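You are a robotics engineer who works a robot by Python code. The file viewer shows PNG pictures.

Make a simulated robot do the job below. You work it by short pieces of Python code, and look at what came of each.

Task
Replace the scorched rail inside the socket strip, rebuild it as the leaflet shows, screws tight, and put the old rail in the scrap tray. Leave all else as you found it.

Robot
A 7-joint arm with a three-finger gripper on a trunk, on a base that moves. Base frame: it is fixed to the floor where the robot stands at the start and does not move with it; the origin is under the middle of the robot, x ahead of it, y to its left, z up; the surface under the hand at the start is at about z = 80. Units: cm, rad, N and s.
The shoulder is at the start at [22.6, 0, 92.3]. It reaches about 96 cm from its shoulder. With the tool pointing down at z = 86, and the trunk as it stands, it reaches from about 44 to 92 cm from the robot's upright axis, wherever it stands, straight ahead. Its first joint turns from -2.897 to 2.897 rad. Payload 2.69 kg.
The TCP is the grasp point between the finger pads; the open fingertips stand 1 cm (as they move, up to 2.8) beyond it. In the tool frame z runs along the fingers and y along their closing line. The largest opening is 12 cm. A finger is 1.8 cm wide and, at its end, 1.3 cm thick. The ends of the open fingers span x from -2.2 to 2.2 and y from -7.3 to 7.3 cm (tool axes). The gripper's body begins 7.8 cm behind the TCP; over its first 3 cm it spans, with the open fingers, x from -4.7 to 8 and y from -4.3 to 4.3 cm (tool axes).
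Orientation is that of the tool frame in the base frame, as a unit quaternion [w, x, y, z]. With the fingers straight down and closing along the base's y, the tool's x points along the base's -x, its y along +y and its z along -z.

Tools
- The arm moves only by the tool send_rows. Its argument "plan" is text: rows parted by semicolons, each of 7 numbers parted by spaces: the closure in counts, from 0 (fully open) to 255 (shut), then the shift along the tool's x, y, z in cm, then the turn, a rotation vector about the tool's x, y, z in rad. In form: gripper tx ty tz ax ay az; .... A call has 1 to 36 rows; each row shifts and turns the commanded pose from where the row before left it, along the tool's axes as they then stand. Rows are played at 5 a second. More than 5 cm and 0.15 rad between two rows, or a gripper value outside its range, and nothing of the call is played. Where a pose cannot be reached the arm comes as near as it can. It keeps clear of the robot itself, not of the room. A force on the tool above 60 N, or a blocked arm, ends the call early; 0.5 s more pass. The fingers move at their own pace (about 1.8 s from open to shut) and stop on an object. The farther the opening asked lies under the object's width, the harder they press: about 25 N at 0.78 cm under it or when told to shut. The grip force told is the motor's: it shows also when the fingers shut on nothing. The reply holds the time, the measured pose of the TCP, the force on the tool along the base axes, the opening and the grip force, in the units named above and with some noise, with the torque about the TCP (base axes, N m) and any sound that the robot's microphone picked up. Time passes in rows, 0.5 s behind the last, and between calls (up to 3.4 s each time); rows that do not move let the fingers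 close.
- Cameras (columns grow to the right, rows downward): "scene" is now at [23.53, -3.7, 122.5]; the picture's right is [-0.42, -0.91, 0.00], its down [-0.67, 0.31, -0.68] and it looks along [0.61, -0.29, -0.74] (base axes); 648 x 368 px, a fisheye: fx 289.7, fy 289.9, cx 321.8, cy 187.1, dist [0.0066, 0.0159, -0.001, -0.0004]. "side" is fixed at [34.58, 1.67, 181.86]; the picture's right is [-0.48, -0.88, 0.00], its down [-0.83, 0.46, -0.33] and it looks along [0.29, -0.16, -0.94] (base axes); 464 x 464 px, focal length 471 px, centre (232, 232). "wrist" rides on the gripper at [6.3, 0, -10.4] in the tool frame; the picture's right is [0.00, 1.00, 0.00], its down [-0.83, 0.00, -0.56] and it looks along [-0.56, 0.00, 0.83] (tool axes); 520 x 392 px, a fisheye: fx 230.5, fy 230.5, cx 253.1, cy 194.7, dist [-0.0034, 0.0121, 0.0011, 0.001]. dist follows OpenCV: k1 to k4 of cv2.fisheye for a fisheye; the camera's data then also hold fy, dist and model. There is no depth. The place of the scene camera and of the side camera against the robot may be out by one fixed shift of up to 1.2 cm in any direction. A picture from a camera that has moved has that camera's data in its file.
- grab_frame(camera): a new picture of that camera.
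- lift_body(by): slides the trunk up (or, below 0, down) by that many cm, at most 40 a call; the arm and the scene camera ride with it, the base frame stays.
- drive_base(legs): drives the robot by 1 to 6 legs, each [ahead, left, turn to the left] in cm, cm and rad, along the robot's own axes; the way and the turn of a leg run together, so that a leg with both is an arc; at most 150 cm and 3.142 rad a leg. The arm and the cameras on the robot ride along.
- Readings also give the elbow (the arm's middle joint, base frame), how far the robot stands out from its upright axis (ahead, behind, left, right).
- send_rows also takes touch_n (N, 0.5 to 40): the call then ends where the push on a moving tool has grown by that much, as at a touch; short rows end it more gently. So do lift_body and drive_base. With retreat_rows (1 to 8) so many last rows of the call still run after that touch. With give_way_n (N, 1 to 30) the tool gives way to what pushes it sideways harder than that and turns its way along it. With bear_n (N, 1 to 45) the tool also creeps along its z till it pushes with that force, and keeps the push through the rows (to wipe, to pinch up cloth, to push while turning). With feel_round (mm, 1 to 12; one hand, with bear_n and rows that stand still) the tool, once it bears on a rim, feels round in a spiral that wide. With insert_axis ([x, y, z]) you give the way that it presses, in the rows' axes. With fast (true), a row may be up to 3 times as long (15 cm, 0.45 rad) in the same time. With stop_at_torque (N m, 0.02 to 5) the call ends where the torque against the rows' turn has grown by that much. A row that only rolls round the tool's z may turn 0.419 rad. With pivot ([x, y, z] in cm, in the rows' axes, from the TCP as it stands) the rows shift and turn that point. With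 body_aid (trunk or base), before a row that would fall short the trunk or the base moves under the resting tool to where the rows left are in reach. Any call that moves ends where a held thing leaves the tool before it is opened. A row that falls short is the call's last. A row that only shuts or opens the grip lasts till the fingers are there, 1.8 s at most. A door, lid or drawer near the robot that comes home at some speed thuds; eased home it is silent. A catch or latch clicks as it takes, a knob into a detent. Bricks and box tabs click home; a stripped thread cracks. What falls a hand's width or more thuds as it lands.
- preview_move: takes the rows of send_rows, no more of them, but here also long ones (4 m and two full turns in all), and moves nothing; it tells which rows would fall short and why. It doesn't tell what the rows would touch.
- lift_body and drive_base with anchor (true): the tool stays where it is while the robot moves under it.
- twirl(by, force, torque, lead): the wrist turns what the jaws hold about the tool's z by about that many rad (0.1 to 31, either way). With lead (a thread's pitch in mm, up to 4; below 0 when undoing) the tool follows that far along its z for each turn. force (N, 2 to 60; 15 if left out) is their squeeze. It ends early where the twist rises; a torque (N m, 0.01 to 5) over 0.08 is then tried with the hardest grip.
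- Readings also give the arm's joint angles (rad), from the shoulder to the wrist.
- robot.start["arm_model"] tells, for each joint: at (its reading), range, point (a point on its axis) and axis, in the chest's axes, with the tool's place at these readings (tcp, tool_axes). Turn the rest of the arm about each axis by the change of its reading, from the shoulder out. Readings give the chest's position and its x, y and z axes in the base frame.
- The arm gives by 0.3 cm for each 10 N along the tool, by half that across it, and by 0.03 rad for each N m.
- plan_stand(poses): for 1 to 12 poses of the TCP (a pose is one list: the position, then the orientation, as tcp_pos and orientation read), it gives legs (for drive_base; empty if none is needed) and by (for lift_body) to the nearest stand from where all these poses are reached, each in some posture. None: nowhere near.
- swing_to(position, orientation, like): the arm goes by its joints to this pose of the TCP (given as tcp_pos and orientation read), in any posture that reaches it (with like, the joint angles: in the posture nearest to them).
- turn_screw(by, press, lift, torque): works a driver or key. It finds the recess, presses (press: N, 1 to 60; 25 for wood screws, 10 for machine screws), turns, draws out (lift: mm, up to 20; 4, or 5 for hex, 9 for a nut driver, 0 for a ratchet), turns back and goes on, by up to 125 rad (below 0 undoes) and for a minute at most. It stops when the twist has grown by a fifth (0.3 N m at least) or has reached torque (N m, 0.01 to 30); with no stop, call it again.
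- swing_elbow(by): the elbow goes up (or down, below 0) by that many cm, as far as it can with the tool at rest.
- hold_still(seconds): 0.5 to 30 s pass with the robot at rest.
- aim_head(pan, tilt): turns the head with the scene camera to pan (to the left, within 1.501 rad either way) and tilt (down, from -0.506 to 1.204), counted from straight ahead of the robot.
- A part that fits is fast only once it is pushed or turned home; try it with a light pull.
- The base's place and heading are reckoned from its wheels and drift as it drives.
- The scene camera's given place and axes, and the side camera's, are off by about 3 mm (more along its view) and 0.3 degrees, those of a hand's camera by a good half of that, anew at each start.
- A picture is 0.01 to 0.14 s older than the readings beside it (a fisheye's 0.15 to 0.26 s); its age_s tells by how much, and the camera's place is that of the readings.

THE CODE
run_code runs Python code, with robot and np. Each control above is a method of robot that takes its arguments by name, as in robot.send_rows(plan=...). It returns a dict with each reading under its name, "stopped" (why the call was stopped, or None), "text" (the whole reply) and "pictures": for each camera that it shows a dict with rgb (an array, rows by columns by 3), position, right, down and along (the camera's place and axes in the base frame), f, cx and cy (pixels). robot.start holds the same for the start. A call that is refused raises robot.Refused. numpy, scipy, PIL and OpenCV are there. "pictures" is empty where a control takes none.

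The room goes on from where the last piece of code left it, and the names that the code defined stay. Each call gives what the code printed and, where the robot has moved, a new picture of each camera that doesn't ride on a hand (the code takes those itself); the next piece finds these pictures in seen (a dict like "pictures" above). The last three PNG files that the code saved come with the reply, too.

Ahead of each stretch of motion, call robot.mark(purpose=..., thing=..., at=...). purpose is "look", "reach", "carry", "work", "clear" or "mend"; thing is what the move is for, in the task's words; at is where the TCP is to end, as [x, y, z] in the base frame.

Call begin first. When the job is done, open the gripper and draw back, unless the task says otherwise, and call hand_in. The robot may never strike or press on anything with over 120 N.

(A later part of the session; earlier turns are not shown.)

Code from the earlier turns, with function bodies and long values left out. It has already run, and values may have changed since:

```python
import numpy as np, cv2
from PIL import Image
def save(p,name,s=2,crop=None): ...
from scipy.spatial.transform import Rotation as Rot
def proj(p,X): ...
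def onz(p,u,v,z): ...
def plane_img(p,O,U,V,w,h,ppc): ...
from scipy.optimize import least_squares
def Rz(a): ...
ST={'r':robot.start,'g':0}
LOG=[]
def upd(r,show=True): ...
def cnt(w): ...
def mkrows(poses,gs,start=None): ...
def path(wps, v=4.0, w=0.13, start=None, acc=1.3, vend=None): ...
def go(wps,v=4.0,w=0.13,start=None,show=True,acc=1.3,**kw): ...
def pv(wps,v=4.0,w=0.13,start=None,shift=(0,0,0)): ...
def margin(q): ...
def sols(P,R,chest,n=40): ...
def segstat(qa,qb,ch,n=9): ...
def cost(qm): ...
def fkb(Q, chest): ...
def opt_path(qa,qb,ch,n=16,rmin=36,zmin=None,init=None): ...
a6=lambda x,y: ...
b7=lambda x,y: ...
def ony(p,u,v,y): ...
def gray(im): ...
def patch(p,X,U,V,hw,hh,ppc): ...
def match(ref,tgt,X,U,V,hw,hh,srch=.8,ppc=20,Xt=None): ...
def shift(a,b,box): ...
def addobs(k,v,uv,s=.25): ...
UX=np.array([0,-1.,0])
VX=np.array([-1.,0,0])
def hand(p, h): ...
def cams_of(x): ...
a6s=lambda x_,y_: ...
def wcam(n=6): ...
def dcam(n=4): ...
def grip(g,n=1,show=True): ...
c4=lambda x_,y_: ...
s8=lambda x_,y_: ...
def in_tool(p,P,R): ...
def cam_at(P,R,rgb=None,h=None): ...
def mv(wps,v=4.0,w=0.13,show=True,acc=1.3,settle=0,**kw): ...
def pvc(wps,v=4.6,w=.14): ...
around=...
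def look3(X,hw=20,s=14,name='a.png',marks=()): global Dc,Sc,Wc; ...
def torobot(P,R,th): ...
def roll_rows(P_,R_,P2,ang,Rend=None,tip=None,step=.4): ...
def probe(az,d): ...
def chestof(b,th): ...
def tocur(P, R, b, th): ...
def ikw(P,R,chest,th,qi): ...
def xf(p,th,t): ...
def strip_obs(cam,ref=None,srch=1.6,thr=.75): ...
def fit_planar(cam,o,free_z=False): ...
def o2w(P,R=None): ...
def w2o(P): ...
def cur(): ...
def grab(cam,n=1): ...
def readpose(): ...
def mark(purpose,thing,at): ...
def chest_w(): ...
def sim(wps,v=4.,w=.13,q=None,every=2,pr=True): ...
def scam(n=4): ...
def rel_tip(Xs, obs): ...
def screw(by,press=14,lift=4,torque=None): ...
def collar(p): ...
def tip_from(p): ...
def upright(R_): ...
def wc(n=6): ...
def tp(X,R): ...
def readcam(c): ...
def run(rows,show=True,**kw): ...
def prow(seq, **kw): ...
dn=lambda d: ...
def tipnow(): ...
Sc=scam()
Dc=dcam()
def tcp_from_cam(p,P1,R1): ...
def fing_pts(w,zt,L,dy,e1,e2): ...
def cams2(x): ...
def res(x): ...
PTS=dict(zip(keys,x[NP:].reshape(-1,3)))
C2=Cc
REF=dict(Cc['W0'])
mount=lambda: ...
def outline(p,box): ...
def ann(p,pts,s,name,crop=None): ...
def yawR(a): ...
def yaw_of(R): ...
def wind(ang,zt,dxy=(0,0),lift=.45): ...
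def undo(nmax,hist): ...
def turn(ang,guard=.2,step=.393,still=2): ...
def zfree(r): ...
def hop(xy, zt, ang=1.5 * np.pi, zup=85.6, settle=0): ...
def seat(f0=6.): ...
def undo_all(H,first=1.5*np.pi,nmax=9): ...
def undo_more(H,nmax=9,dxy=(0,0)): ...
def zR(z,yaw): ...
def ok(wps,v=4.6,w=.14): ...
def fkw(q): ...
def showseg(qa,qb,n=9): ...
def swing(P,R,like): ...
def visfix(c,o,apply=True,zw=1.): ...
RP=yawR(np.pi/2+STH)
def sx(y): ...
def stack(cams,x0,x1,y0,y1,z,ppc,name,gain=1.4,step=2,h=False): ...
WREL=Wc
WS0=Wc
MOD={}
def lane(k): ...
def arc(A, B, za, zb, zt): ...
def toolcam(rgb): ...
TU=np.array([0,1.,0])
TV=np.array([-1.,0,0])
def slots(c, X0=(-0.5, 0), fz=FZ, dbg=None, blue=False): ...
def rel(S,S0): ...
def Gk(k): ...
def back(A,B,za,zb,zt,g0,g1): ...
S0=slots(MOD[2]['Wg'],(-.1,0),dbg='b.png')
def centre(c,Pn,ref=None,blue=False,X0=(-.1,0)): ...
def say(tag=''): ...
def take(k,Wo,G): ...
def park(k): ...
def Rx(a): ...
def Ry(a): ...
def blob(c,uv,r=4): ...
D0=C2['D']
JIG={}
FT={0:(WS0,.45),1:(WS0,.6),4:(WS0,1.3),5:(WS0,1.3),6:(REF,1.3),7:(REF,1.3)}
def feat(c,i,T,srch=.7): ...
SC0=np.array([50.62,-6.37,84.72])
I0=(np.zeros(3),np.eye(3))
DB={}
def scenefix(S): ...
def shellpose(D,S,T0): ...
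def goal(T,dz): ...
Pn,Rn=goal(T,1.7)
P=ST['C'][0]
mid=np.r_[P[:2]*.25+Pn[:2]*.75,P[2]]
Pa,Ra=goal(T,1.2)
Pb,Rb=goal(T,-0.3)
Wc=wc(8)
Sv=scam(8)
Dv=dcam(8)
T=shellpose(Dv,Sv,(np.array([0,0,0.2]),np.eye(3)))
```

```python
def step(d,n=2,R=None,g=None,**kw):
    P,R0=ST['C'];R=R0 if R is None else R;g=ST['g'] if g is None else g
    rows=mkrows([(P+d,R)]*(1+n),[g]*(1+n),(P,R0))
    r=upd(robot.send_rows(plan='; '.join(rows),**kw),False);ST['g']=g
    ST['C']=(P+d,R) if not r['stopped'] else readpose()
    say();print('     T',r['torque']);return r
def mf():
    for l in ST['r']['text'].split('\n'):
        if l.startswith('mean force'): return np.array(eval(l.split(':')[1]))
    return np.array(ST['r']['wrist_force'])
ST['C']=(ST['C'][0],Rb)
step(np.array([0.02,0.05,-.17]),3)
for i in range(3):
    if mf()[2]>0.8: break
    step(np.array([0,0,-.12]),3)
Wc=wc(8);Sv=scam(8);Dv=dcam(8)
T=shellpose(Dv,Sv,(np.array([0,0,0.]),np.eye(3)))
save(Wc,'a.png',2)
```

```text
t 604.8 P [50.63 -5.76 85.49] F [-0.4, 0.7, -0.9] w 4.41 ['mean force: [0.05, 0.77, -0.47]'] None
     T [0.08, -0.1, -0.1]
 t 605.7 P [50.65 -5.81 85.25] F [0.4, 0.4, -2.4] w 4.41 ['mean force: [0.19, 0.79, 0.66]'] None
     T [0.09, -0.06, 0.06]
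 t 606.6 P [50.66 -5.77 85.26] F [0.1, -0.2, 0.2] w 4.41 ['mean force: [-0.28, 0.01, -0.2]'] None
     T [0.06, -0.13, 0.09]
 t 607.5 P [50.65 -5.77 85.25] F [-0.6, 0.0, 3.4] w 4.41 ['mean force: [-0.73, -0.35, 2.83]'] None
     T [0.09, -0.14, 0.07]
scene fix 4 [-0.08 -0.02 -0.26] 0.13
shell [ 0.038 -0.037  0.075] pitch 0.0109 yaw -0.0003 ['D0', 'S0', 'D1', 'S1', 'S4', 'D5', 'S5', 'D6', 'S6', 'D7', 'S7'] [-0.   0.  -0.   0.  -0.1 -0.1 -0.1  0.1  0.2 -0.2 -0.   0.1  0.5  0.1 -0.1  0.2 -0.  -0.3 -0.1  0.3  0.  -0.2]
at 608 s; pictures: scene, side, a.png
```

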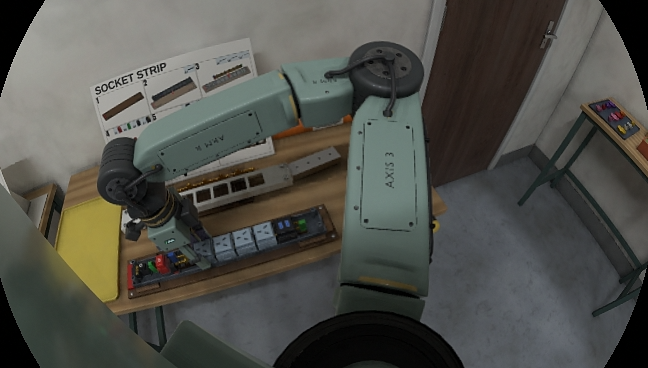

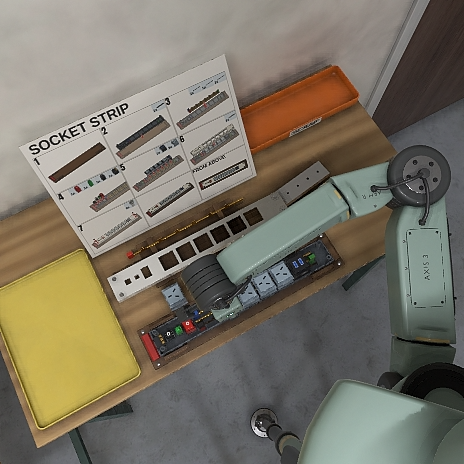

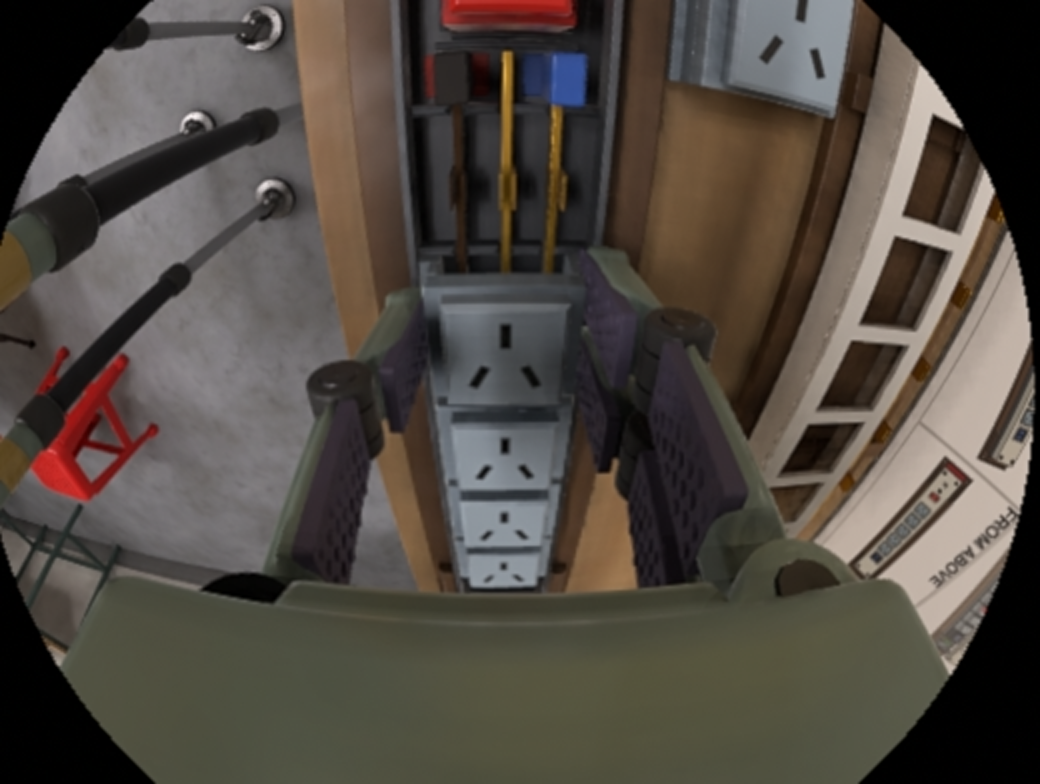

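```python
T0=shellpose(Dc,Sc,I0)
S1=scenefix(Sv);S0c=scenefix(Sc)
ims=[np.hstack([plane_img(c,[47.8,14,85.5],[0,-1,0],[0,0,-1],12,6,40),plane_img(c,[47.8,-22,85.5],[0,-1,0],[0,0,-1],12,6,40)]) for c in (S1,S0c)]
Image.fromarray(np.clip(np.vstack(ims)*1.8,0,255).astype(np.uint8)).save('a.png')
for c in (S1,S0c):
    print([ (i,(feat(c,i,I0)[0]-proj(c,PTS['m%d'%i])).round(2)) for i in FT if feat(c,i,I0)[0] is not None])
print(proj(S1,PTS['m0']+[0,0,1])-proj(S1,PTS['m0']),proj(S1,PTS['m7']+[0,0,1])-proj(S1,PTS['m7']))
for c in (Dv,Dc,D0):
    print([ (i,(feat(c,i,I0)[0]-proj(c,PTS['m%d'%i])).round(2)) for i in FT if feat(c,i,I0)[0] is not None])
```

```text
scene fix 1 [-0.11 -0.1  -0.12] 0.02
shell [-0.051  0.004  0.092] pitch 0.0103 yaw 0.0021 ['D0', 'D1', 'S1', 'D4', 'S4', 'D5', 'S5', 'D6', 'S6', 'D7'] [-0.  -0.  -0.  -0.1 -0.1  0.1  0.  -0.   0.  -0.   0.1 -0.1  0.3  0.1  0.   0.  -0.2 -0.1 -0.   0. ]
scene fix 4 [-0.08 -0.02 -0.26] 0.13
scene fix 1 [-0.11 -0.1  -0.12] 0.02
[(0, array([-0.43, -0.69])), (1, array([-0.18, -0.7 ])), (4, array([-0.09, -0.11])), (5, array([-0.34, -0.24])), (6, array([0.2 , 0.22])), (7, array([0.16, 0.28]))]
[(1, array([-0.36, -0.2 ])), (4, array([-0.06,  0.08])), (5, array([-0.3 ,  0.03])), (6, array([0.25, 0.34]))]
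[-2.473 -2.095] [-0.589 -2.719]
[(0, array([ 0.05, -0.73])), (1, array([-0.31, -0.59])), (5, array([-0.47, -0.65])), (6, array([ 0.12, -0.35])), (7, array([ 0.19, -0.34]))]
[(0, array([ 0.12, -0.04])), (1, array([-0.36, -0.03])), (4, array([-0.34, -0.15])), (5, array([-0.57, -0.09])), (6, array([0.06, 0.08])), (7, array([0.09, 0.14]))]
[(0, array([ 0.09, -0.29])), (1, array([-0.4 , -0.28])), (4, array([-0.39, -0.29])), (5, array([-0.57, -0.3 ])), (6, array([ 0.05, -0.04])), (7, array([ 0.09, -0.01]))]
at 608 s; pictures: a.png
```

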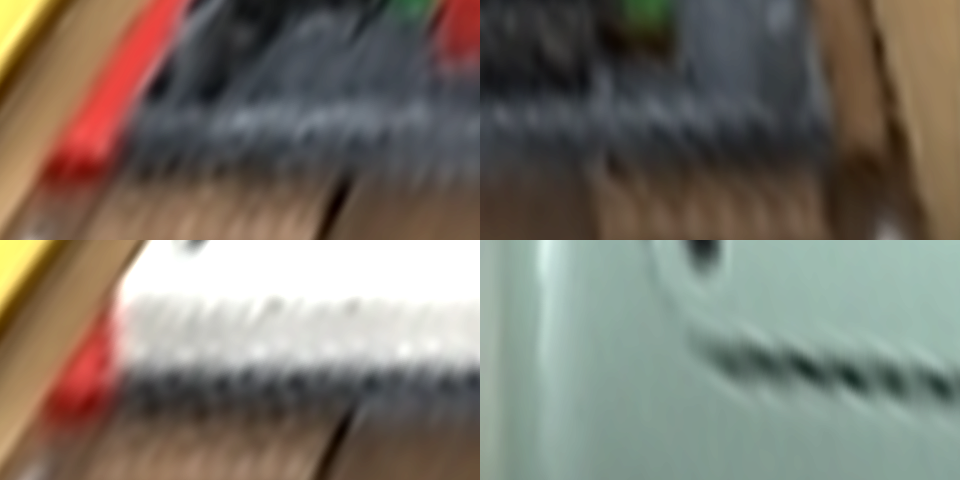

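```python
MOD[3]['Wseat']=Wc
mark('work','socket',ST['C'][0]+[0,0,.7])
P,R=ST['C'];print(P)
r=mv([(P+[0,0,.75],R)],v=.2,settle=3,show=False);say();print(r['torque'])
Wc=wc(8);Sv=scam(8);Dv=dcam(8)
T=shellpose(Dv,Sv,(np.array([0,0,0.]),np.eye(3)))
save(Wc,'a.png',2)
```

```text
[50.645 -5.713 84.964]
 t 609.6 P [50.61 -5.84 85.66] F [-0.4, 1.0, -4.0] w 4.41 ['mean force: [-0.14, 0.7, -4.1]'] None
[0.09, -0.01, 0.08]
scene fix 4 [-0.07 -0.03 -0.28] 0.13
shell [ 0.061 -0.094  0.483] pitch 0.0263 yaw 0.0002 ['D0', 'S0', 'D1', 'S1', 'S4', 'D5', 'S5', 'D6', 'S6', 'D7', 'S7'] [-0.1  0.  -0.2  0.1 -0.1 -0.   0.2  0.   0.1 -0.1  0.   0.1  0.5 -0.  -0.1  0.2 -0.  -0.2 -0.1  0.2  0.1 -0.2]
at 610 s; pictures: scene, side, a.png
```

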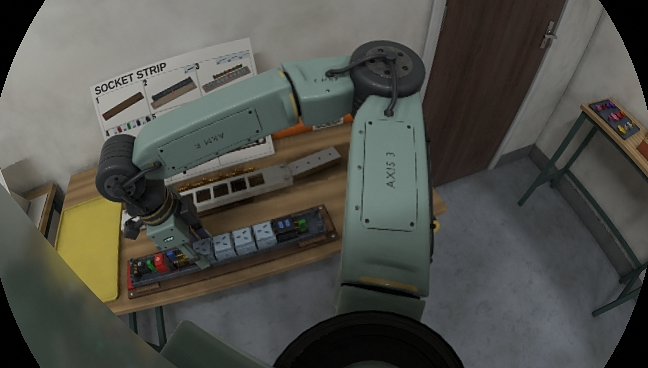

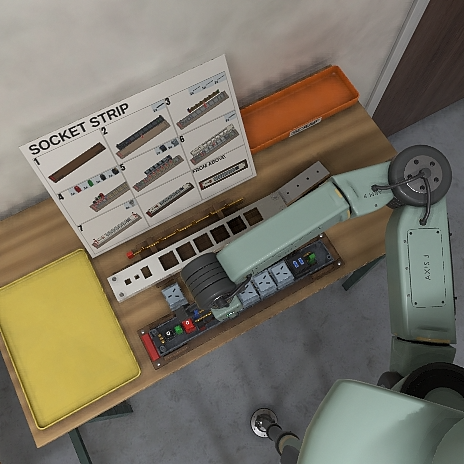

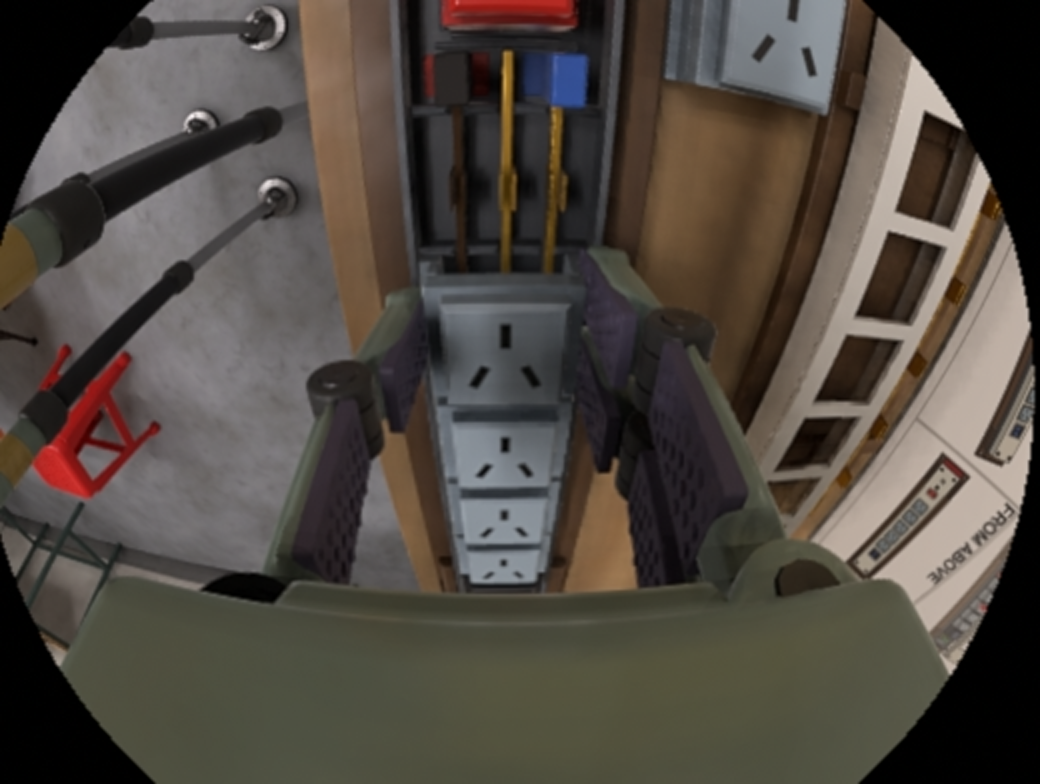

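```python
P,R=ST['C']
mark('mend','base shell',P-[0,0,.7])
r=mv([(P-[0,0,.7],R)],v=.3,show=False);say()
grip(cnt(5.4),1,show=False);say()
G=Gk(3)
mv([(G+[0,0,.1],RP)],v=.5,w=.05,settle=3,show=False);say()
Wo=wc(8);Sv=scam(8);Dv=dcam(8)
T=shellpose(Dv,Sv,(np.array([0,0,0.]),np.eye(3)))
print(rel(slots(Wo,(-.1,0)),S0))
S1=slots(MOD[3]['Wg'],(-4.25,0));print(S1,rel(slots(Wo,(-4.25,0)),S1))
save(Wo,'a.png',2)
```

```text
t 610.8 P [50.64 -5.86 85.32] F [2.1, -1.2, 4.7] w 4.41 [] None
 t 612.0 P [50.65 -5.76 85.18] F [0.1, -0.3, -3.7] w 5.56 ['mean force: [0.07, -0.07, -2.79]'] None
 t 613.7 P [50.66 -6.03 85.5 ] F [0.5, -0.5, 0.1] w 5.4 ['mean force: [-0.03, -0.11, 0.09]'] None
scene fix 4 [-0.09 -0.04 -0.23] 0.15
shell [-0.083  0.021  0.064] pitch 0.0114 yaw 0.0002 ['D0', 'S0', 'D1', 'S1', 'S4', 'S5', 'D6', 'S6', 'D7', 'S7'] [-0.1  0.1 -0.2  0.3 -0.1 -0.1  0.2 -0.2  0.  -0.   0.5 -0.  -0.1  0.3  0.  -0.2 -0.1  0.3 -0.  -0.1]
[-0.103 -0.009  0.002  0.984]
[[-3.584 -0.014]
 [-4.924 -0.753]
 [-4.926  0.683]] [-0.081  0.008  0.003  0.995]
at 614 s; pictures: scene, side, a.png
```

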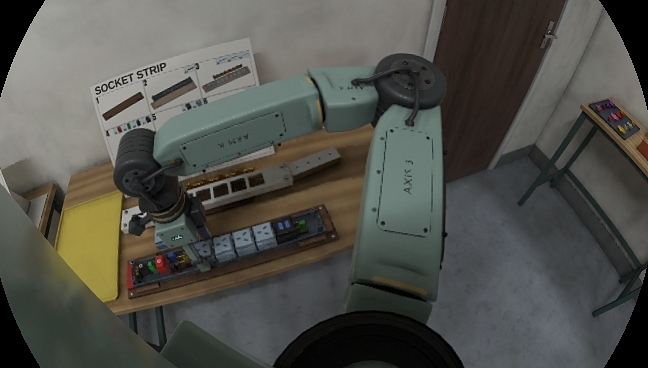

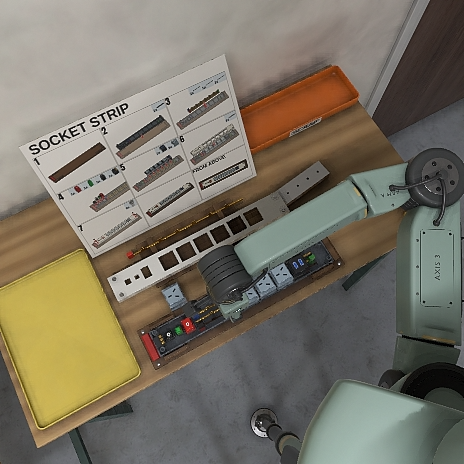

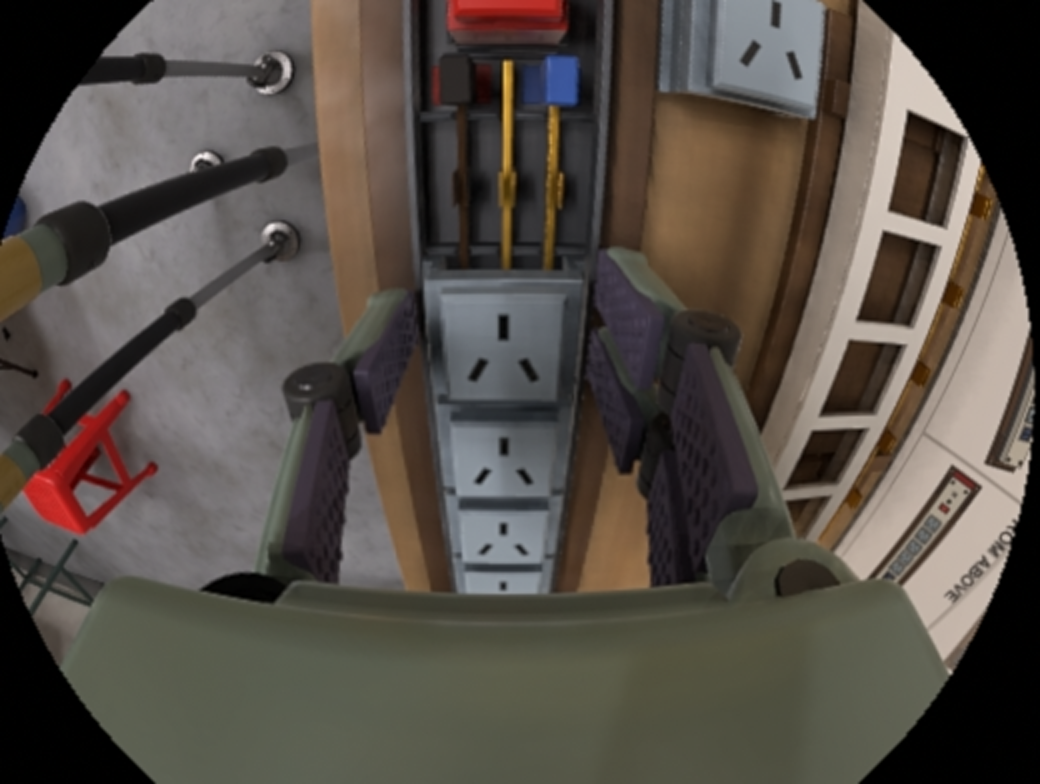

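```python
d=centre(Wo,G)
MOD[3]=dict(G=G,Wo=Wo)
mark('work','socket',G+[0,0,.7])
mv([(G+[-.19,0,0],RP)],v=1,show=False);say('pre')
grip(255,3,show=False);say('closed');print(ST['r']['torque'])
Wg=wc();print(rel(slots(Wg,(-.1,0)),S0),rel(slots(Wg,(-4.25,0)),S1))
MOD[3]['Wg']=Wg
```

```text
off [-0.103 -0.009  0.002  0.984]
pre t 614.4 P [50.39 -5.97 85.38] F [0.5, 0.6, 0.3] w 5.4 [] None
closed t 615.6 P [50.62 -5.98 85.51] F [5.7, -0.3, 1.1] w 4.4 ['mean force: [4.22, 0.41, 1.57]', 'heard: snap'] None
[0.19, -0.07, 0.05]
[-0.057  0.001  0.002  0.998] [-0.038  0.046 -0.003  0.997]
at 616 s; pictures: scene, side
```

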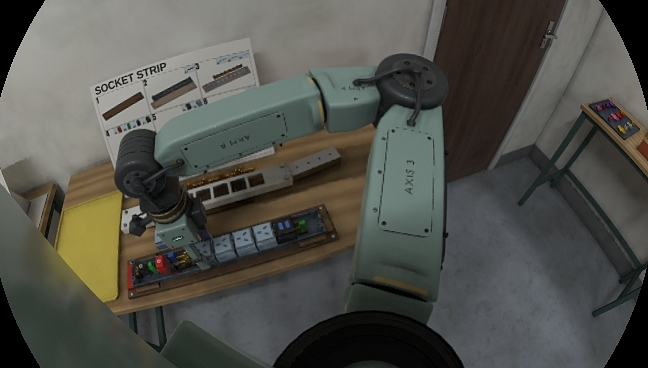

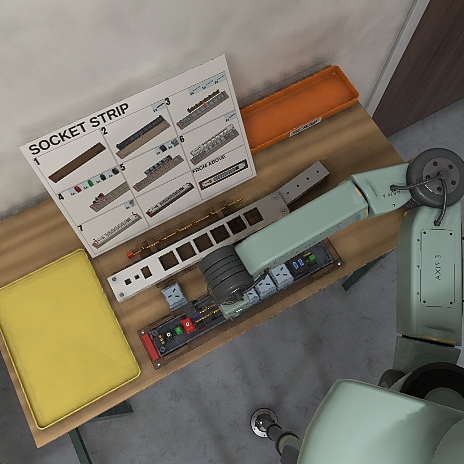

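```python
for i,l in enumerate(LOG):
    for s in l['text'].split('\n'):
        if s.startswith('heard'): print(i,l['time_s'],s,l['tcp_pos'],l['wrist_force'],l['torque'],l['gripper_width'])
print(len(LOG))
for l in LOG[-32:]: print(l['time_s'],l['tcp_pos'],l['wrist_force'],l['torque'],l['gripper_width'])
print(ST['r'].keys())
```

```text
145 577.7 heard: pop [51.09, -3.03, 85.61] [3.6, -0.7, -0.7] [-0.02, -0.07, 0.0] 4.38
160 603.3 heard: pop [51.01, -6.8, 85.51] [0.6, 0.8, -2.9] [0.09, -0.11, -0.11] 4.41
171 615.6 heard: snap [50.96, -7.12, 85.55] [5.7, -0.3, 1.1] [0.19, -0.07, 0.05] 4.4
172
571.7 [65.21, -8.33, 84.3] [-0.3, 0.1, -0.9] [0.05, -0.05, 0.0] 5.59
572.2 [65.22, -8.34, 84.3] [0.7, 0.0, 0.7] [-0.08, -0.05, 0.03] 5.59
572.8 [65.21, -8.34, 84.3] [0.6, -0.3, 0.9] [0.02, -0.01, 0.0] 6.47
575.2 [51.11, -2.89, 90.09] [-0.1, 0.5, -0.1] [-0.01, 0.03, -0.01] 6.03
576.6 [51.03, -2.99, 85.46] [-0.2, 0.4, 0.2] [0.04, -0.01, 0.01] 5.53
577.7 [51.09, -3.03, 85.61] [3.6, -0.7, -0.7] [-0.02, -0.07, 0.0] 4.38
578.2 [51.09, -3.02, 85.61] [2.8, 0.5, 0.6] [0.03, -0.11, -0.01] 4.38
580.0 [51.12, -2.9, 85.88] [-0.3, -1.2, -0.8] [-0.06, -0.02, -0.07] 4.38
582.3 [58.45, 1.84, 85.74] [0.5, 0.5, 0.1] [0.05, 0.0, -0.04] 4.38
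583.7 [58.37, 1.97, 84.68] [-0.2, 0.6, 0.1] [0.02, -0.03, -0.04] 4.38
585.7 [58.33, 1.85, 84.23] [-0.6, 0.0, 1.2] [0.03, 0.01, 0.03] 4.38
586.1 [58.33, 1.85, 84.23] [-0.7, 0.3, 0.5] [0.02, -0.03, -0.01] 4.38
586.7 [58.33, 1.85, 84.23] [0.7, 0.0, 0.4] [-0.01, 0.0, -0.01] 5.02
589.2 [50.83, -7.11, 85.39] [0.1, -0.7, 0.4] [-0.02, 0.03, -0.03] 5.42
589.8 [51.09, -7.1, 85.58] [0.2, 0.2, 0.1] [-0.03, 0.02, -0.04] 5.42
590.7 [51.09, -7.11, 85.58] [-0.4, 0.1, -0.2] [0.02, 0.0, 0.02] 4.41
592.0 [50.99, -7.24, 85.97] [-0.2, -0.1, -4.6] [0.19, -0.03, 0.01] 4.41
594.6 [58.97, -3.21, 87.15] [3.4, -0.3, 3.0] [0.43, -0.04, -0.06] 4.41
597.3 [58.86, -3.17, 88.14] [-0.6, 0.4, -3.9] [0.23, -0.02, 0.0] 4.41
600.6 [50.96, -6.92, 86.83] [0.5, 0.3, -4.3] [0.22, -0.04, 0.02] 4.41
603.3 [51.01, -6.8, 85.51] [0.6, 0.8, -2.9] [0.09, -0.11, -0.11] 4.41
603.9 [51.01, -6.81, 85.51] [0.8, 3.1, -3.4] [0.04, -0.12, -0.06] 4.41
604.8 [51.01, -6.8, 85.51] [-0.4, 0.7, -0.9] [0.08, -0.1, -0.1] 4.41
605.7 [50.99, -6.93, 85.24] [0.4, 0.4, -2.4] [0.09, -0.06, 0.06] 4.41
606.6 [50.99, -6.93, 85.23] [0.1, -0.2, 0.2] [0.06, -0.13, 0.09] 4.41
607.5 [50.98, -6.93, 85.22] [-0.6, 0.0, 3.4] [0.09, -0.14, 0.07] 4.41
609.6 [51.01, -7.06, 85.69] [-0.4, 1.0, -4.0] [0.09, -0.01, 0.08] 4.41
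610.8 [50.98, -6.97, 85.35] [2.1, -1.2, 4.7] [-0.03, -0.3, 0.09] 4.41
612.0 [51.02, -6.87, 85.17] [0.1, -0.3, -3.7] [0.0, -0.04, -0.01] 5.56
613.7 [50.99, -7.17, 85.43] [0.5, -0.5, 0.1] [0.0, 0.0, -0.01] 5.4
614.4 [50.79, -7.04, 85.46] [0.5, 0.6, 0.3] [0.02, -0.01, -0.03] 5.4
615.6 [50.96, -7.12, 85.55] [5.7, -0.3, 1.1] [0.19, -0.07, 0.05] 4.4
dict_keys(['stopped', 'text', 'time_s', 'tcp_pos', 'orientation', 'wrist_force', 'mean force', 'torque', 'gripper_width', 'grip_force', 'joint angles', 'elbow', "joints allow a turn about the tool's z of", 'trunk travel left (down, up)', 'robot x, y, heading', 'stands out', 'chest position', 'chest axes', 'head pan, tilt', 'heard', 'stops so far', 'pictures'])
at 616 s; pictures: none, as the robot has not moved
```

```python
def heard(): return ST['r'].get('heard')
for i in range(3):
    step(np.array([-.08,0,.16]),2)
    if heard(): break
Wc=wc(8);Sv=scam(8);Dv=dcam(8)
T=shellpose(Dv,Sv,(np.array([0,0,0.]),np.eye(3)))
print(rel(slots(Wc,(-.1,0)),S0),rel(slots(Wc,(-4.25,0)),S1))
save(Wc,'a.png',2)
```

```text
t 616.3 P [50.5  -5.99 85.59] F [7.7, 0.0, -2.6] w 4.4 ['mean force: [6.81, 0.07, -2.47]'] None
     T [0.08, -0.22, 0.04]
 t 617.0 P [50.54 -6.02 85.6 ] F [7.9, 2.1, -5.8] w 4.4 ['mean force: [8.42, 1.5, -5.53]'] None
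     T [0.14, -0.37, 0.05]
 t 617.7 P [50.47 -6.05 85.77] F [10.9, 0.8, -7.4] w 4.4 ['mean force: [10.22, 1.26, -6.4]'] None
     T [0.18, -0.5, 0.07]
scene fix 4 [-0.07  0.02 -0.23] 0.08
shell [-0.158 -0.024  0.373] pitch 0.0150 yaw -0.0008 ['D0', 'S0', 'D1', 'S1', 'S4', 'S5', 'D6', 'S6', 'D7', 'S7'] [-0.2  0.  -0.3  0.1 -0.3  0.   0.2  0.1  0.2 -0.1  0.7 -0.1 -0.1  0.3  0.1 -0.2 -0.1  0.3  0.1 -0.2]
[-0.055  0.001  0.003  0.997] [-0.026  0.029  0.002  0.995]
at 618 s; pictures: scene, side, a.png
```

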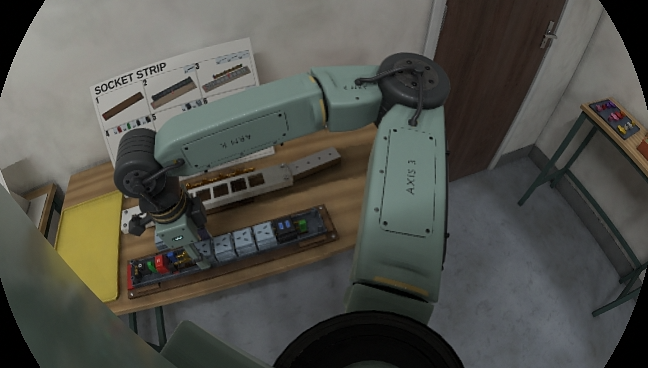

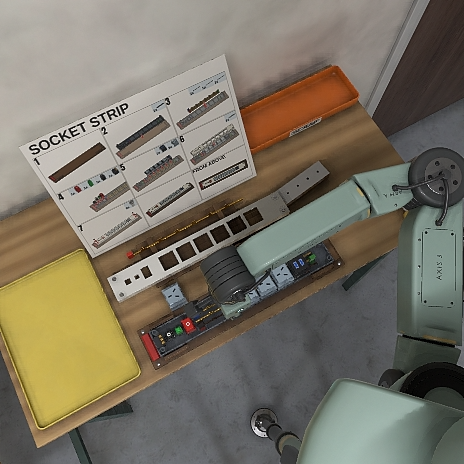

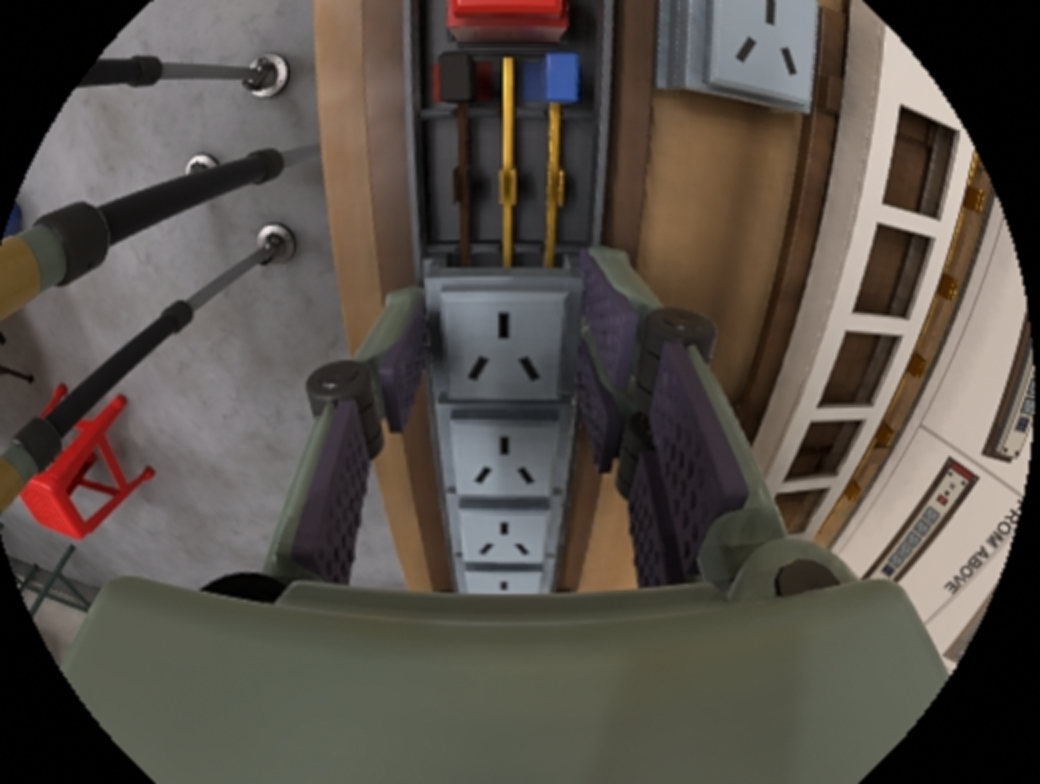

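```python
step(np.array([.36,0,-.25]),2)
for i in range(4):
    P,R=ST['C']
    r=step(np.zeros(3),2,R=Rz(0.008)@R)
    if heard() or abs(r['torque'][2])>.5: break
Wc=wc(8);Sv=scam(8);Dv=dcam(8)
T=shellpose(Dv,Sv,(np.array([0,0,0.]),np.eye(3)))
print(rel(slots(Wc,(-.1,0)),S0),rel(slots(Wc,(-4.25,0)),S1))
```

```text
t 618.4 P [50.6  -6.09 85.54] F [5.2, -0.6, -4.0] w 4.4 ['mean force: [4.22, -0.26, -3.22]'] None
     T [0.1, -0.14, 0.05]
 t 619.1 P [50.59 -6.1  85.53] F [3.0, 0.7, -2.1] w 4.4 ['mean force: [2.94, 1.9, -2.69]'] None
     T [0.03, -0.09, -0.15]
 t 619.8 P [50.6  -6.13 85.49] F [2.9, -0.4, -3.4] w 4.4 ['mean force: [2.47, -0.4, -3.57]'] None
     T [0.09, -0.05, -0.44]
 t 620.5 P [50.65 -6.09 85.49] F [2.6, -0.4, -3.2] w 4.4 ['mean force: [2.76, -0.36, -2.84]'] None
     T [-0.04, -0.08, -0.51]
scene fix 4 [-0.09 -0.01 -0.24] 0.16
shell [-0.054 -0.033  0.038] pitch 0.0147 yaw 0.0017 ['D0', 'S0', 'D1', 'S1', 'S4', 'S5', 'D6', 'S6', 'D7', 'S7'] [-0.  -0.   0.   0.2 -0.1  0.  -0.1 -0.1  0.1 -0.1  0.6 -0.1 -0.1  0.3 -0.  -0.2 -0.1  0.4  0.  -0.1]
[-0.056 -0.005  0.003  0.998] [-0.035 -0.019  0.006  0.995]
at 621 s; pictures: scene, side
```

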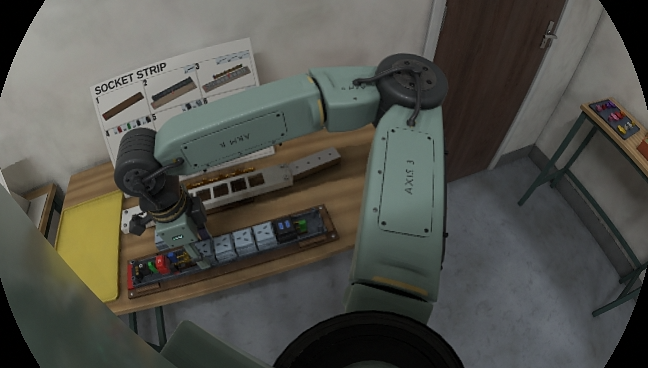

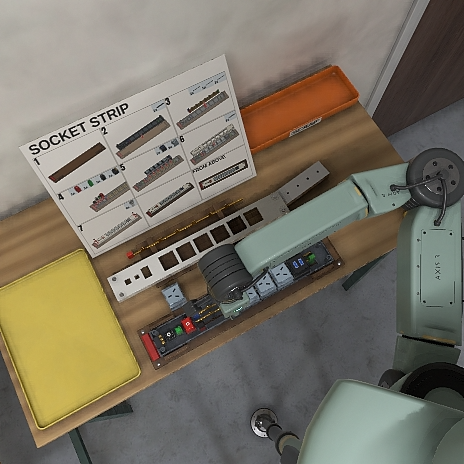

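```python
P,R=ST['C'];Pseat=P.copy();print(P)
step(np.array([.05,0,-.05]),2,R=RP)
for i in range(5):
    P,R=ST['C']
    r=step(np.array([0,.075,0]),2,R=Rx(-0.007)@R)
    if heard() or abs(r['torque'][0])>.9: break
Wc=wc(8);Sv=scam(8);Dv=dcam(8)
T=shellpose(Dv,Sv,(np.array([0,0,0.]),np.eye(3)))
print(rel(slots(Wc,(-.1,0)),S0),rel(slots(Wc,(-4.25,0)),S1))
```

```text
[50.55  -5.872 85.63 ]
 t 621.2 P [50.62 -6.08 85.48] F [2.3, -0.7, -3.4] w 4.4 ['mean force: [2.57, -0.88, -2.93]'] None
     T [-0.02, -0.05, -0.07]
 t 621.9 P [50.67 -6.05 85.45] F [2.8, -1.0, -3.2] w 4.4 ['mean force: [3.24, -1.0, -3.56]'] None
     T [0.21, -0.1, -0.03]
 t 622.6 P [50.57 -5.93 85.46] F [2.0, -3.1, -2.9] w 4.4 ['mean force: [2.02, -2.4, -3.03]'] None
     T [0.16, -0.05, 0.01]
 t 623.3 P [50.64 -5.84 85.43] F [2.0, -4.4, -3.0] w 4.4 ['mean force: [2.29, -3.99, -2.66]'] None
     T [0.19, -0.15, 0.04]
 t 624.0 P [50.62 -5.85 85.46] F [1.0, -7.4, -2.7] w 4.4 ['mean force: [1.89, -5.96, -1.74]'] None
     T [0.1, -0.1, 0.01]
 t 624.7 P [50.61 -5.84 85.46] F [4.4, -7.9, -2.2] w 4.4 ['mean force: [4.11, -7.82, -2.01]'] None
     T [0.06, -0.09, 0.01]
scene fix 3 [-0.11 -0.03 -0.3 ] 0.09
shell [-0.084  0.062 -0.036] pitch 0.0108 yaw 0.0007 ['D0', 'S0', 'D1', 'S1', 'S4', 'D5', 'S5', 'D6', 'S6', 'D7', 'S7'] [ 0.   0.2 -0.2  0.  -0.1 -0.1  0.3 -0.1  0.1 -0.1 -0.   0.1  0.4 -0.  -0.1  0.3 -0.  -0.2 -0.1  0.3  0.  -0.2]
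[-0.096  0.001  0.003  0.989] [ 0.045 -0.004  0.003  0.969]
at 625 s; pictures: scene, side
```

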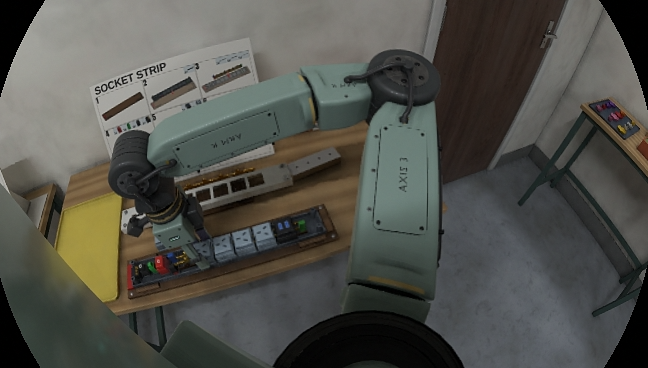

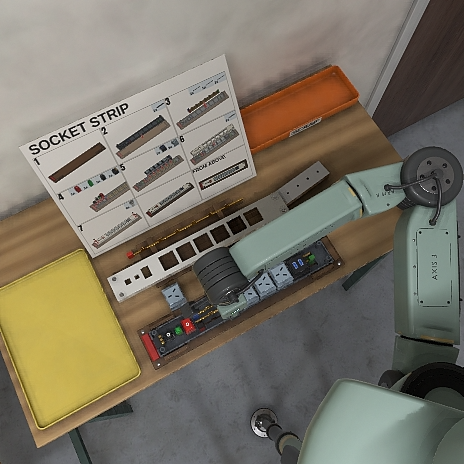

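```python
A,B=MOD[2]['Wo'],MOD[2]['Wg']
for X0 in (-.1,-4.25,-8.4):
    try: print(X0,rel(slots(B,(X0,0)),slots(A,(X0,0))).round(3))
    except Exception as e: print(X0,e)
ta,tb=toolcam(A['rgb']),toolcam(B['rgb'])
for nm,X in dict(switch=[4.9,0.1,1.0],led=[7.2,.1,1.0],blue=[2.7,1.3,1.2],ledgeF=[6.7,3.3,3.6],ledgeN=[6.7,-3.2,3.6]).items():
    Y,c=match(ta,tb,np.array(X,float),TU,TV,.7,.7,.5,ppc=40);print(nm,(Y-X).round(3),round(float(c),2))
im=np.hstack([A['rgb'][90:230,170:340],B['rgb'][90:230,170:340]])
save(im,'a.png',4)
Sv=scam(8);around(Sv,ST['C'][0]-[2.5,0,2.7],22,20,'b.png');
```

```text
-0.1 [-0.082 -0.166 -0.008  1.015]
-4.25 [-0.126 -0.088 -0.006  1.013]
-8.4 [-0.169 -0.079 -0.01   1.016]
switch [-0.016 -0.12   0.   ] 0.99
led [ 0.011 -0.124  0.   ] 0.96
blue [-0.044 -0.102  0.   ] 0.98
ledgeF [-0.009 -0.116  0.   ] 0.98
ledgeN [-0.005 -0.168  0.   ] 0.97
crop (181, 243) 20
at 625 s; pictures: a.png, b.png
```

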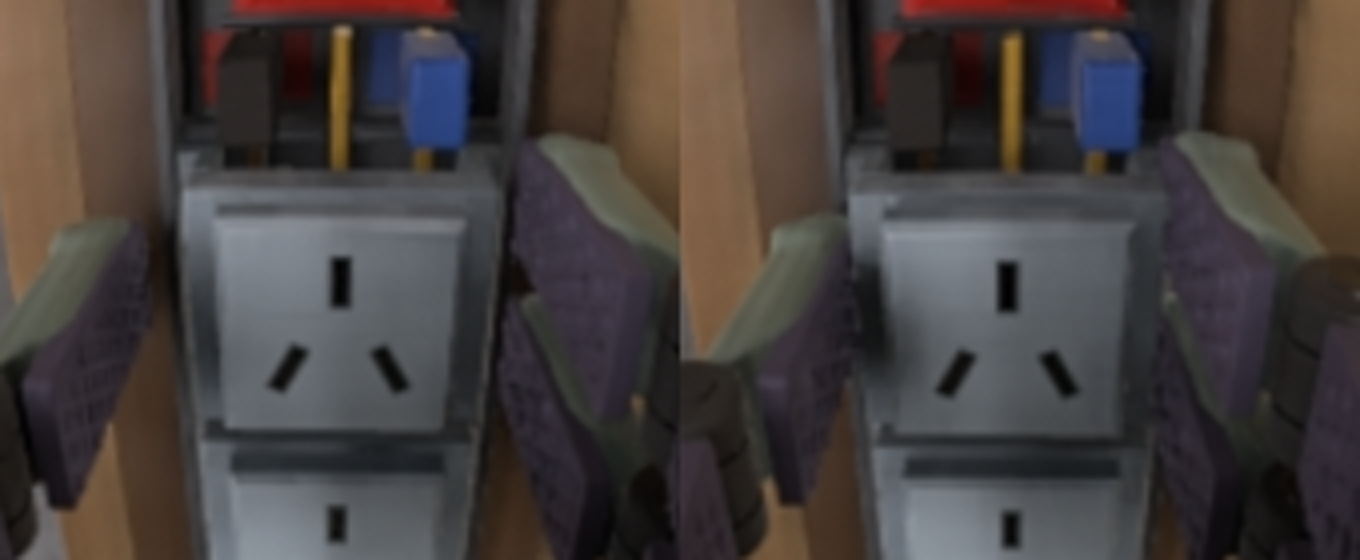

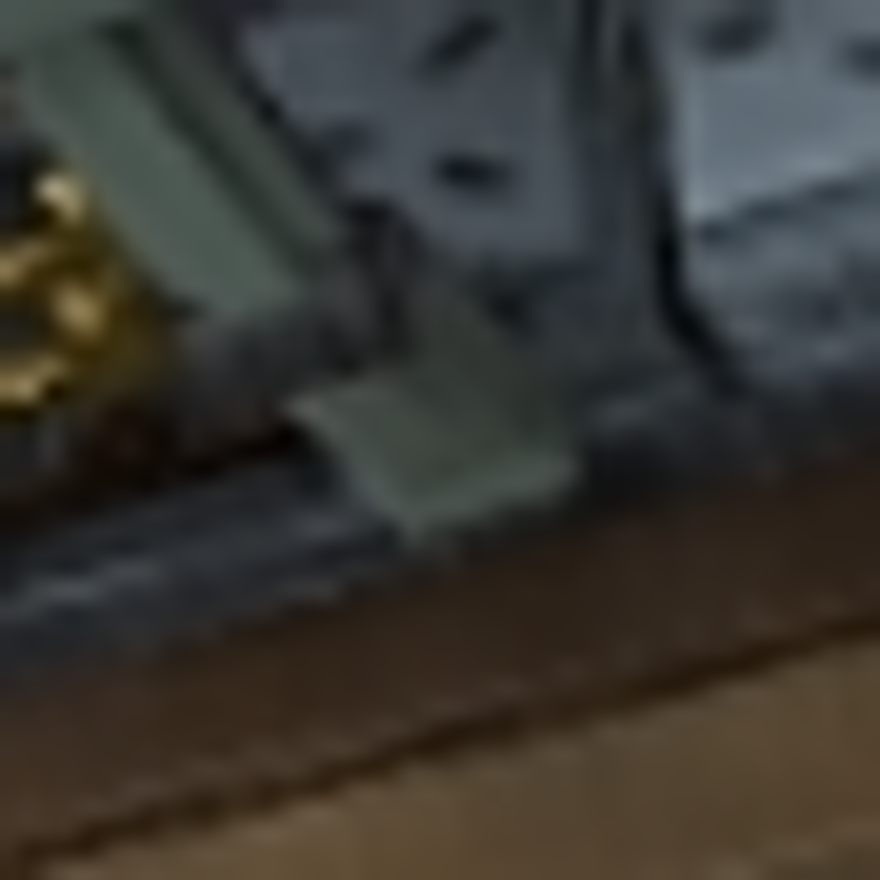

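```python
c1=MOD[2]['Wp'];c2=WREL
a=plane_img(c1,[53.38,12,85.0],[0,-1,0],[0,0,-1],12,5,80)
b=plane_img(c2,[53.42,2,85.0],[0,-1,0],[0,0,-1],12,5,80)
d=plane_img(c2,[52.82,2,85.0],[0,-1,0],[0,0,-1],12,5,80)
im=np.clip(np.vstack([a,b,d])*2.2,0,255).astype(np.uint8).copy()
for k in range(3):
    for z in np.arange(80.5,85,.5):
        r=int((85-z)*80+400*k);cv2.line(im,(0,r),(25,r),(0,255,255),1);cv2.putText(im,'%.1f'%z,(28,r+4),0,.4,(0,255,255),1)
Image.fromarray(im).save('a.png')
save(np.clip(c1['rgb']*1.6,0,255).astype(np.uint8),'b.png',6,(60,0,230,190))
```

```text
at 625 s; pictures: a.png, b.png
```

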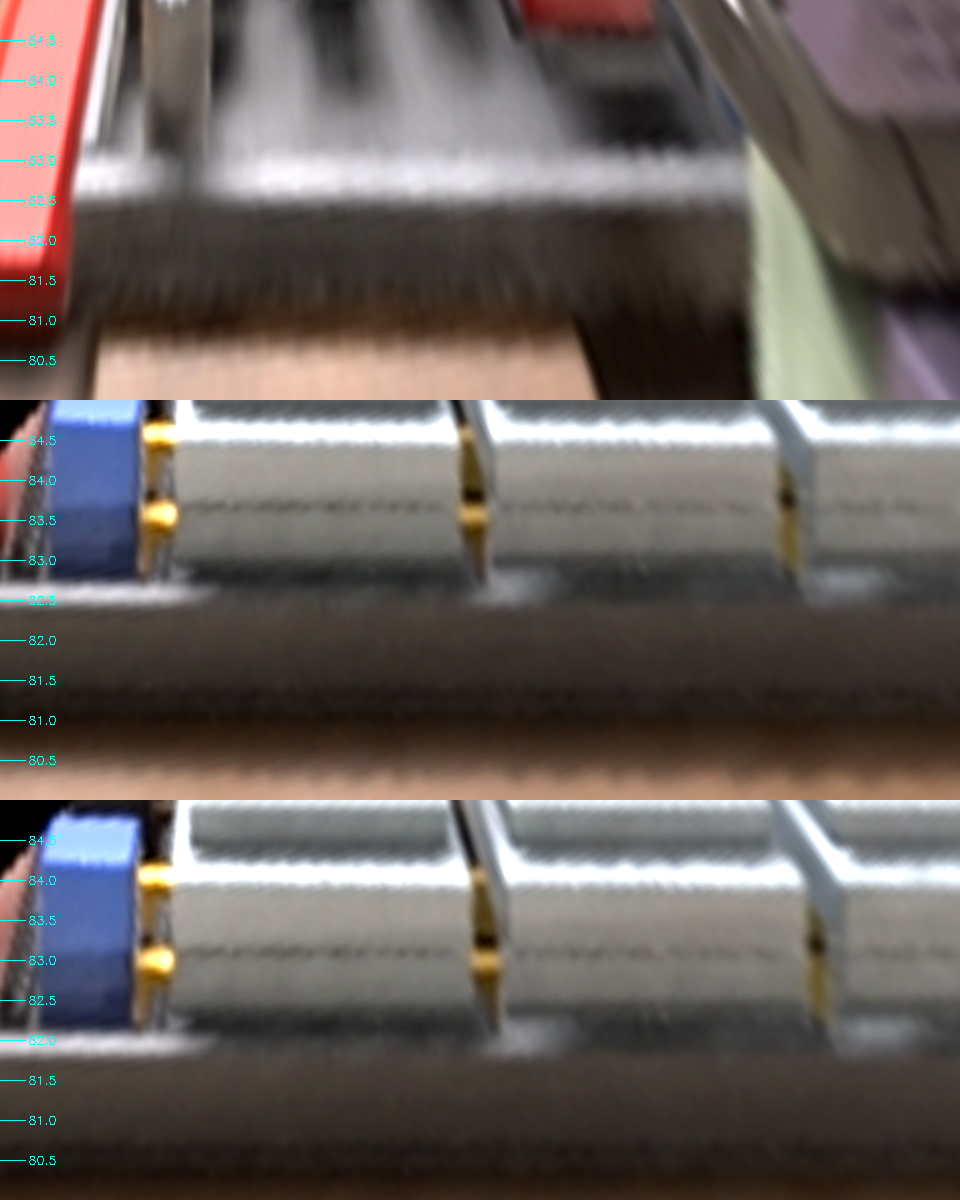

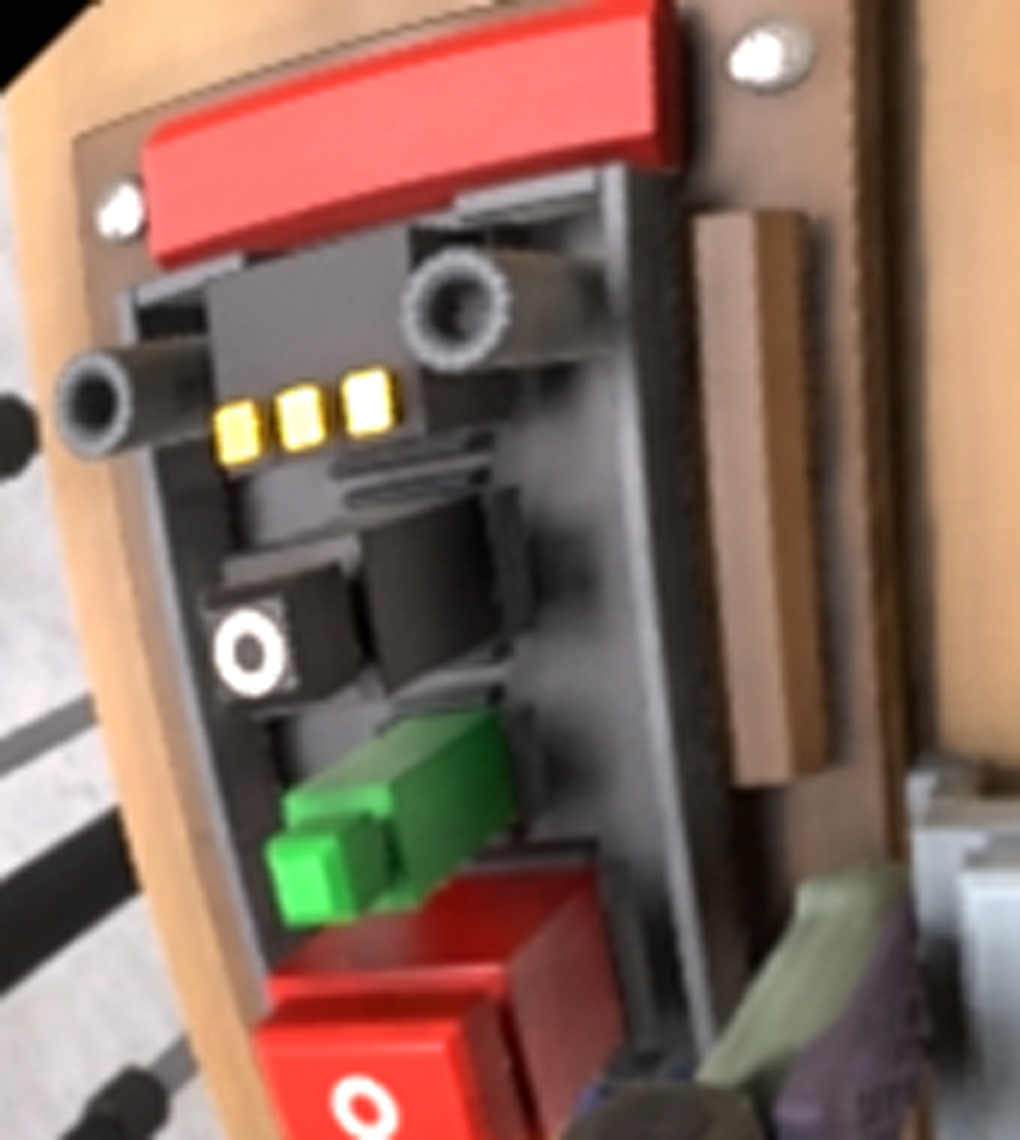

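```python
P,R=ST['C']
step(np.array([0,-.42,0]),2,R=Rx(0.006)@RP)
for i in range(6):
    step(np.array([-.15,0,.04]),2,R=RP)
    if heard() or mf()[0]>21: break
Wc=wc(8);Sv=scam(8);Dv=dcam(8)
T=shellpose(Dv,Sv,(np.array([0,0,0.]),np.eye(3)))
print(rel(slots(Wc,(-.1,0)),S0),rel(slots(Wc,(-4.25,0)),S1))
```

```text
t 625.4 P [50.63 -5.84 85.43] F [4.3, 0.9, -1.9] w 4.4 ['mean force: [3.71, 0.7, -2.36]'] None
     T [-0.2, -0.11, -0.01]
 t 626.1 P [50.66 -5.93 85.52] F [5.1, 1.4, -4.3] w 4.4 ['mean force: [4.15, 1.29, -2.88]'] None
     T [-0.15, -0.16, 0.0]
 t 626.8 P [50.6  -6.   85.59] F [8.8, 1.7, -4.4] w 4.4 ['mean force: [8.82, 1.04, -4.95]'] None
     T [-0.05, -0.38, 0.01]
 t 627.5 P [50.56 -6.08 85.61] F [12.2, 0.9, -3.2] w 4.4 ['mean force: [11.79, 0.99, -4.11]'] None
     T [-0.08, -0.48, 0.01]
 t 628.2 P [50.53 -6.08 85.61] F [14.4, 2.1, -5.3] w 4.4 ['mean force: [14.4, 2.04, -6.04]'] None
     T [-0.06, -0.63, 0.04]
 t 628.9 P [50.44 -6.05 85.72] F [17.7, 1.9, -4.7] w 4.4 ['mean force: [17.87, 1.37, -4.66]'] None
     T [-0.07, -0.72, 0.06]
 t 629.6 P [50.5  -5.98 85.82] F [20.7, 0.6, -2.5] w 4.4 ['mean force: [20.75, -0.27, -2.67]'] None
     T [-0.09, -0.87, 0.07]
scene fix 3 [-0.07  0.   -0.34] 0.14
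shell [-0.305 -0.021  0.241] pitch 0.0104 yaw -0.0014 ['D0', 'S0', 'D1', 'S1', 'S4', 'S5', 'D6', 'S6', 'D7', 'S7'] [-0.2  0.  -0.3  0.  -0.3  0.   0.2  0.1  0.2 -0.2  0.5  0.1 -0.   0.3  0.  -0.4 -0.1  0.4  0.1 -0.2]
[-0.015 -0.036  0.01   0.988] [ 0.044 -0.033  0.013  0.99 ]
at 630 s; pictures: scene, side
```

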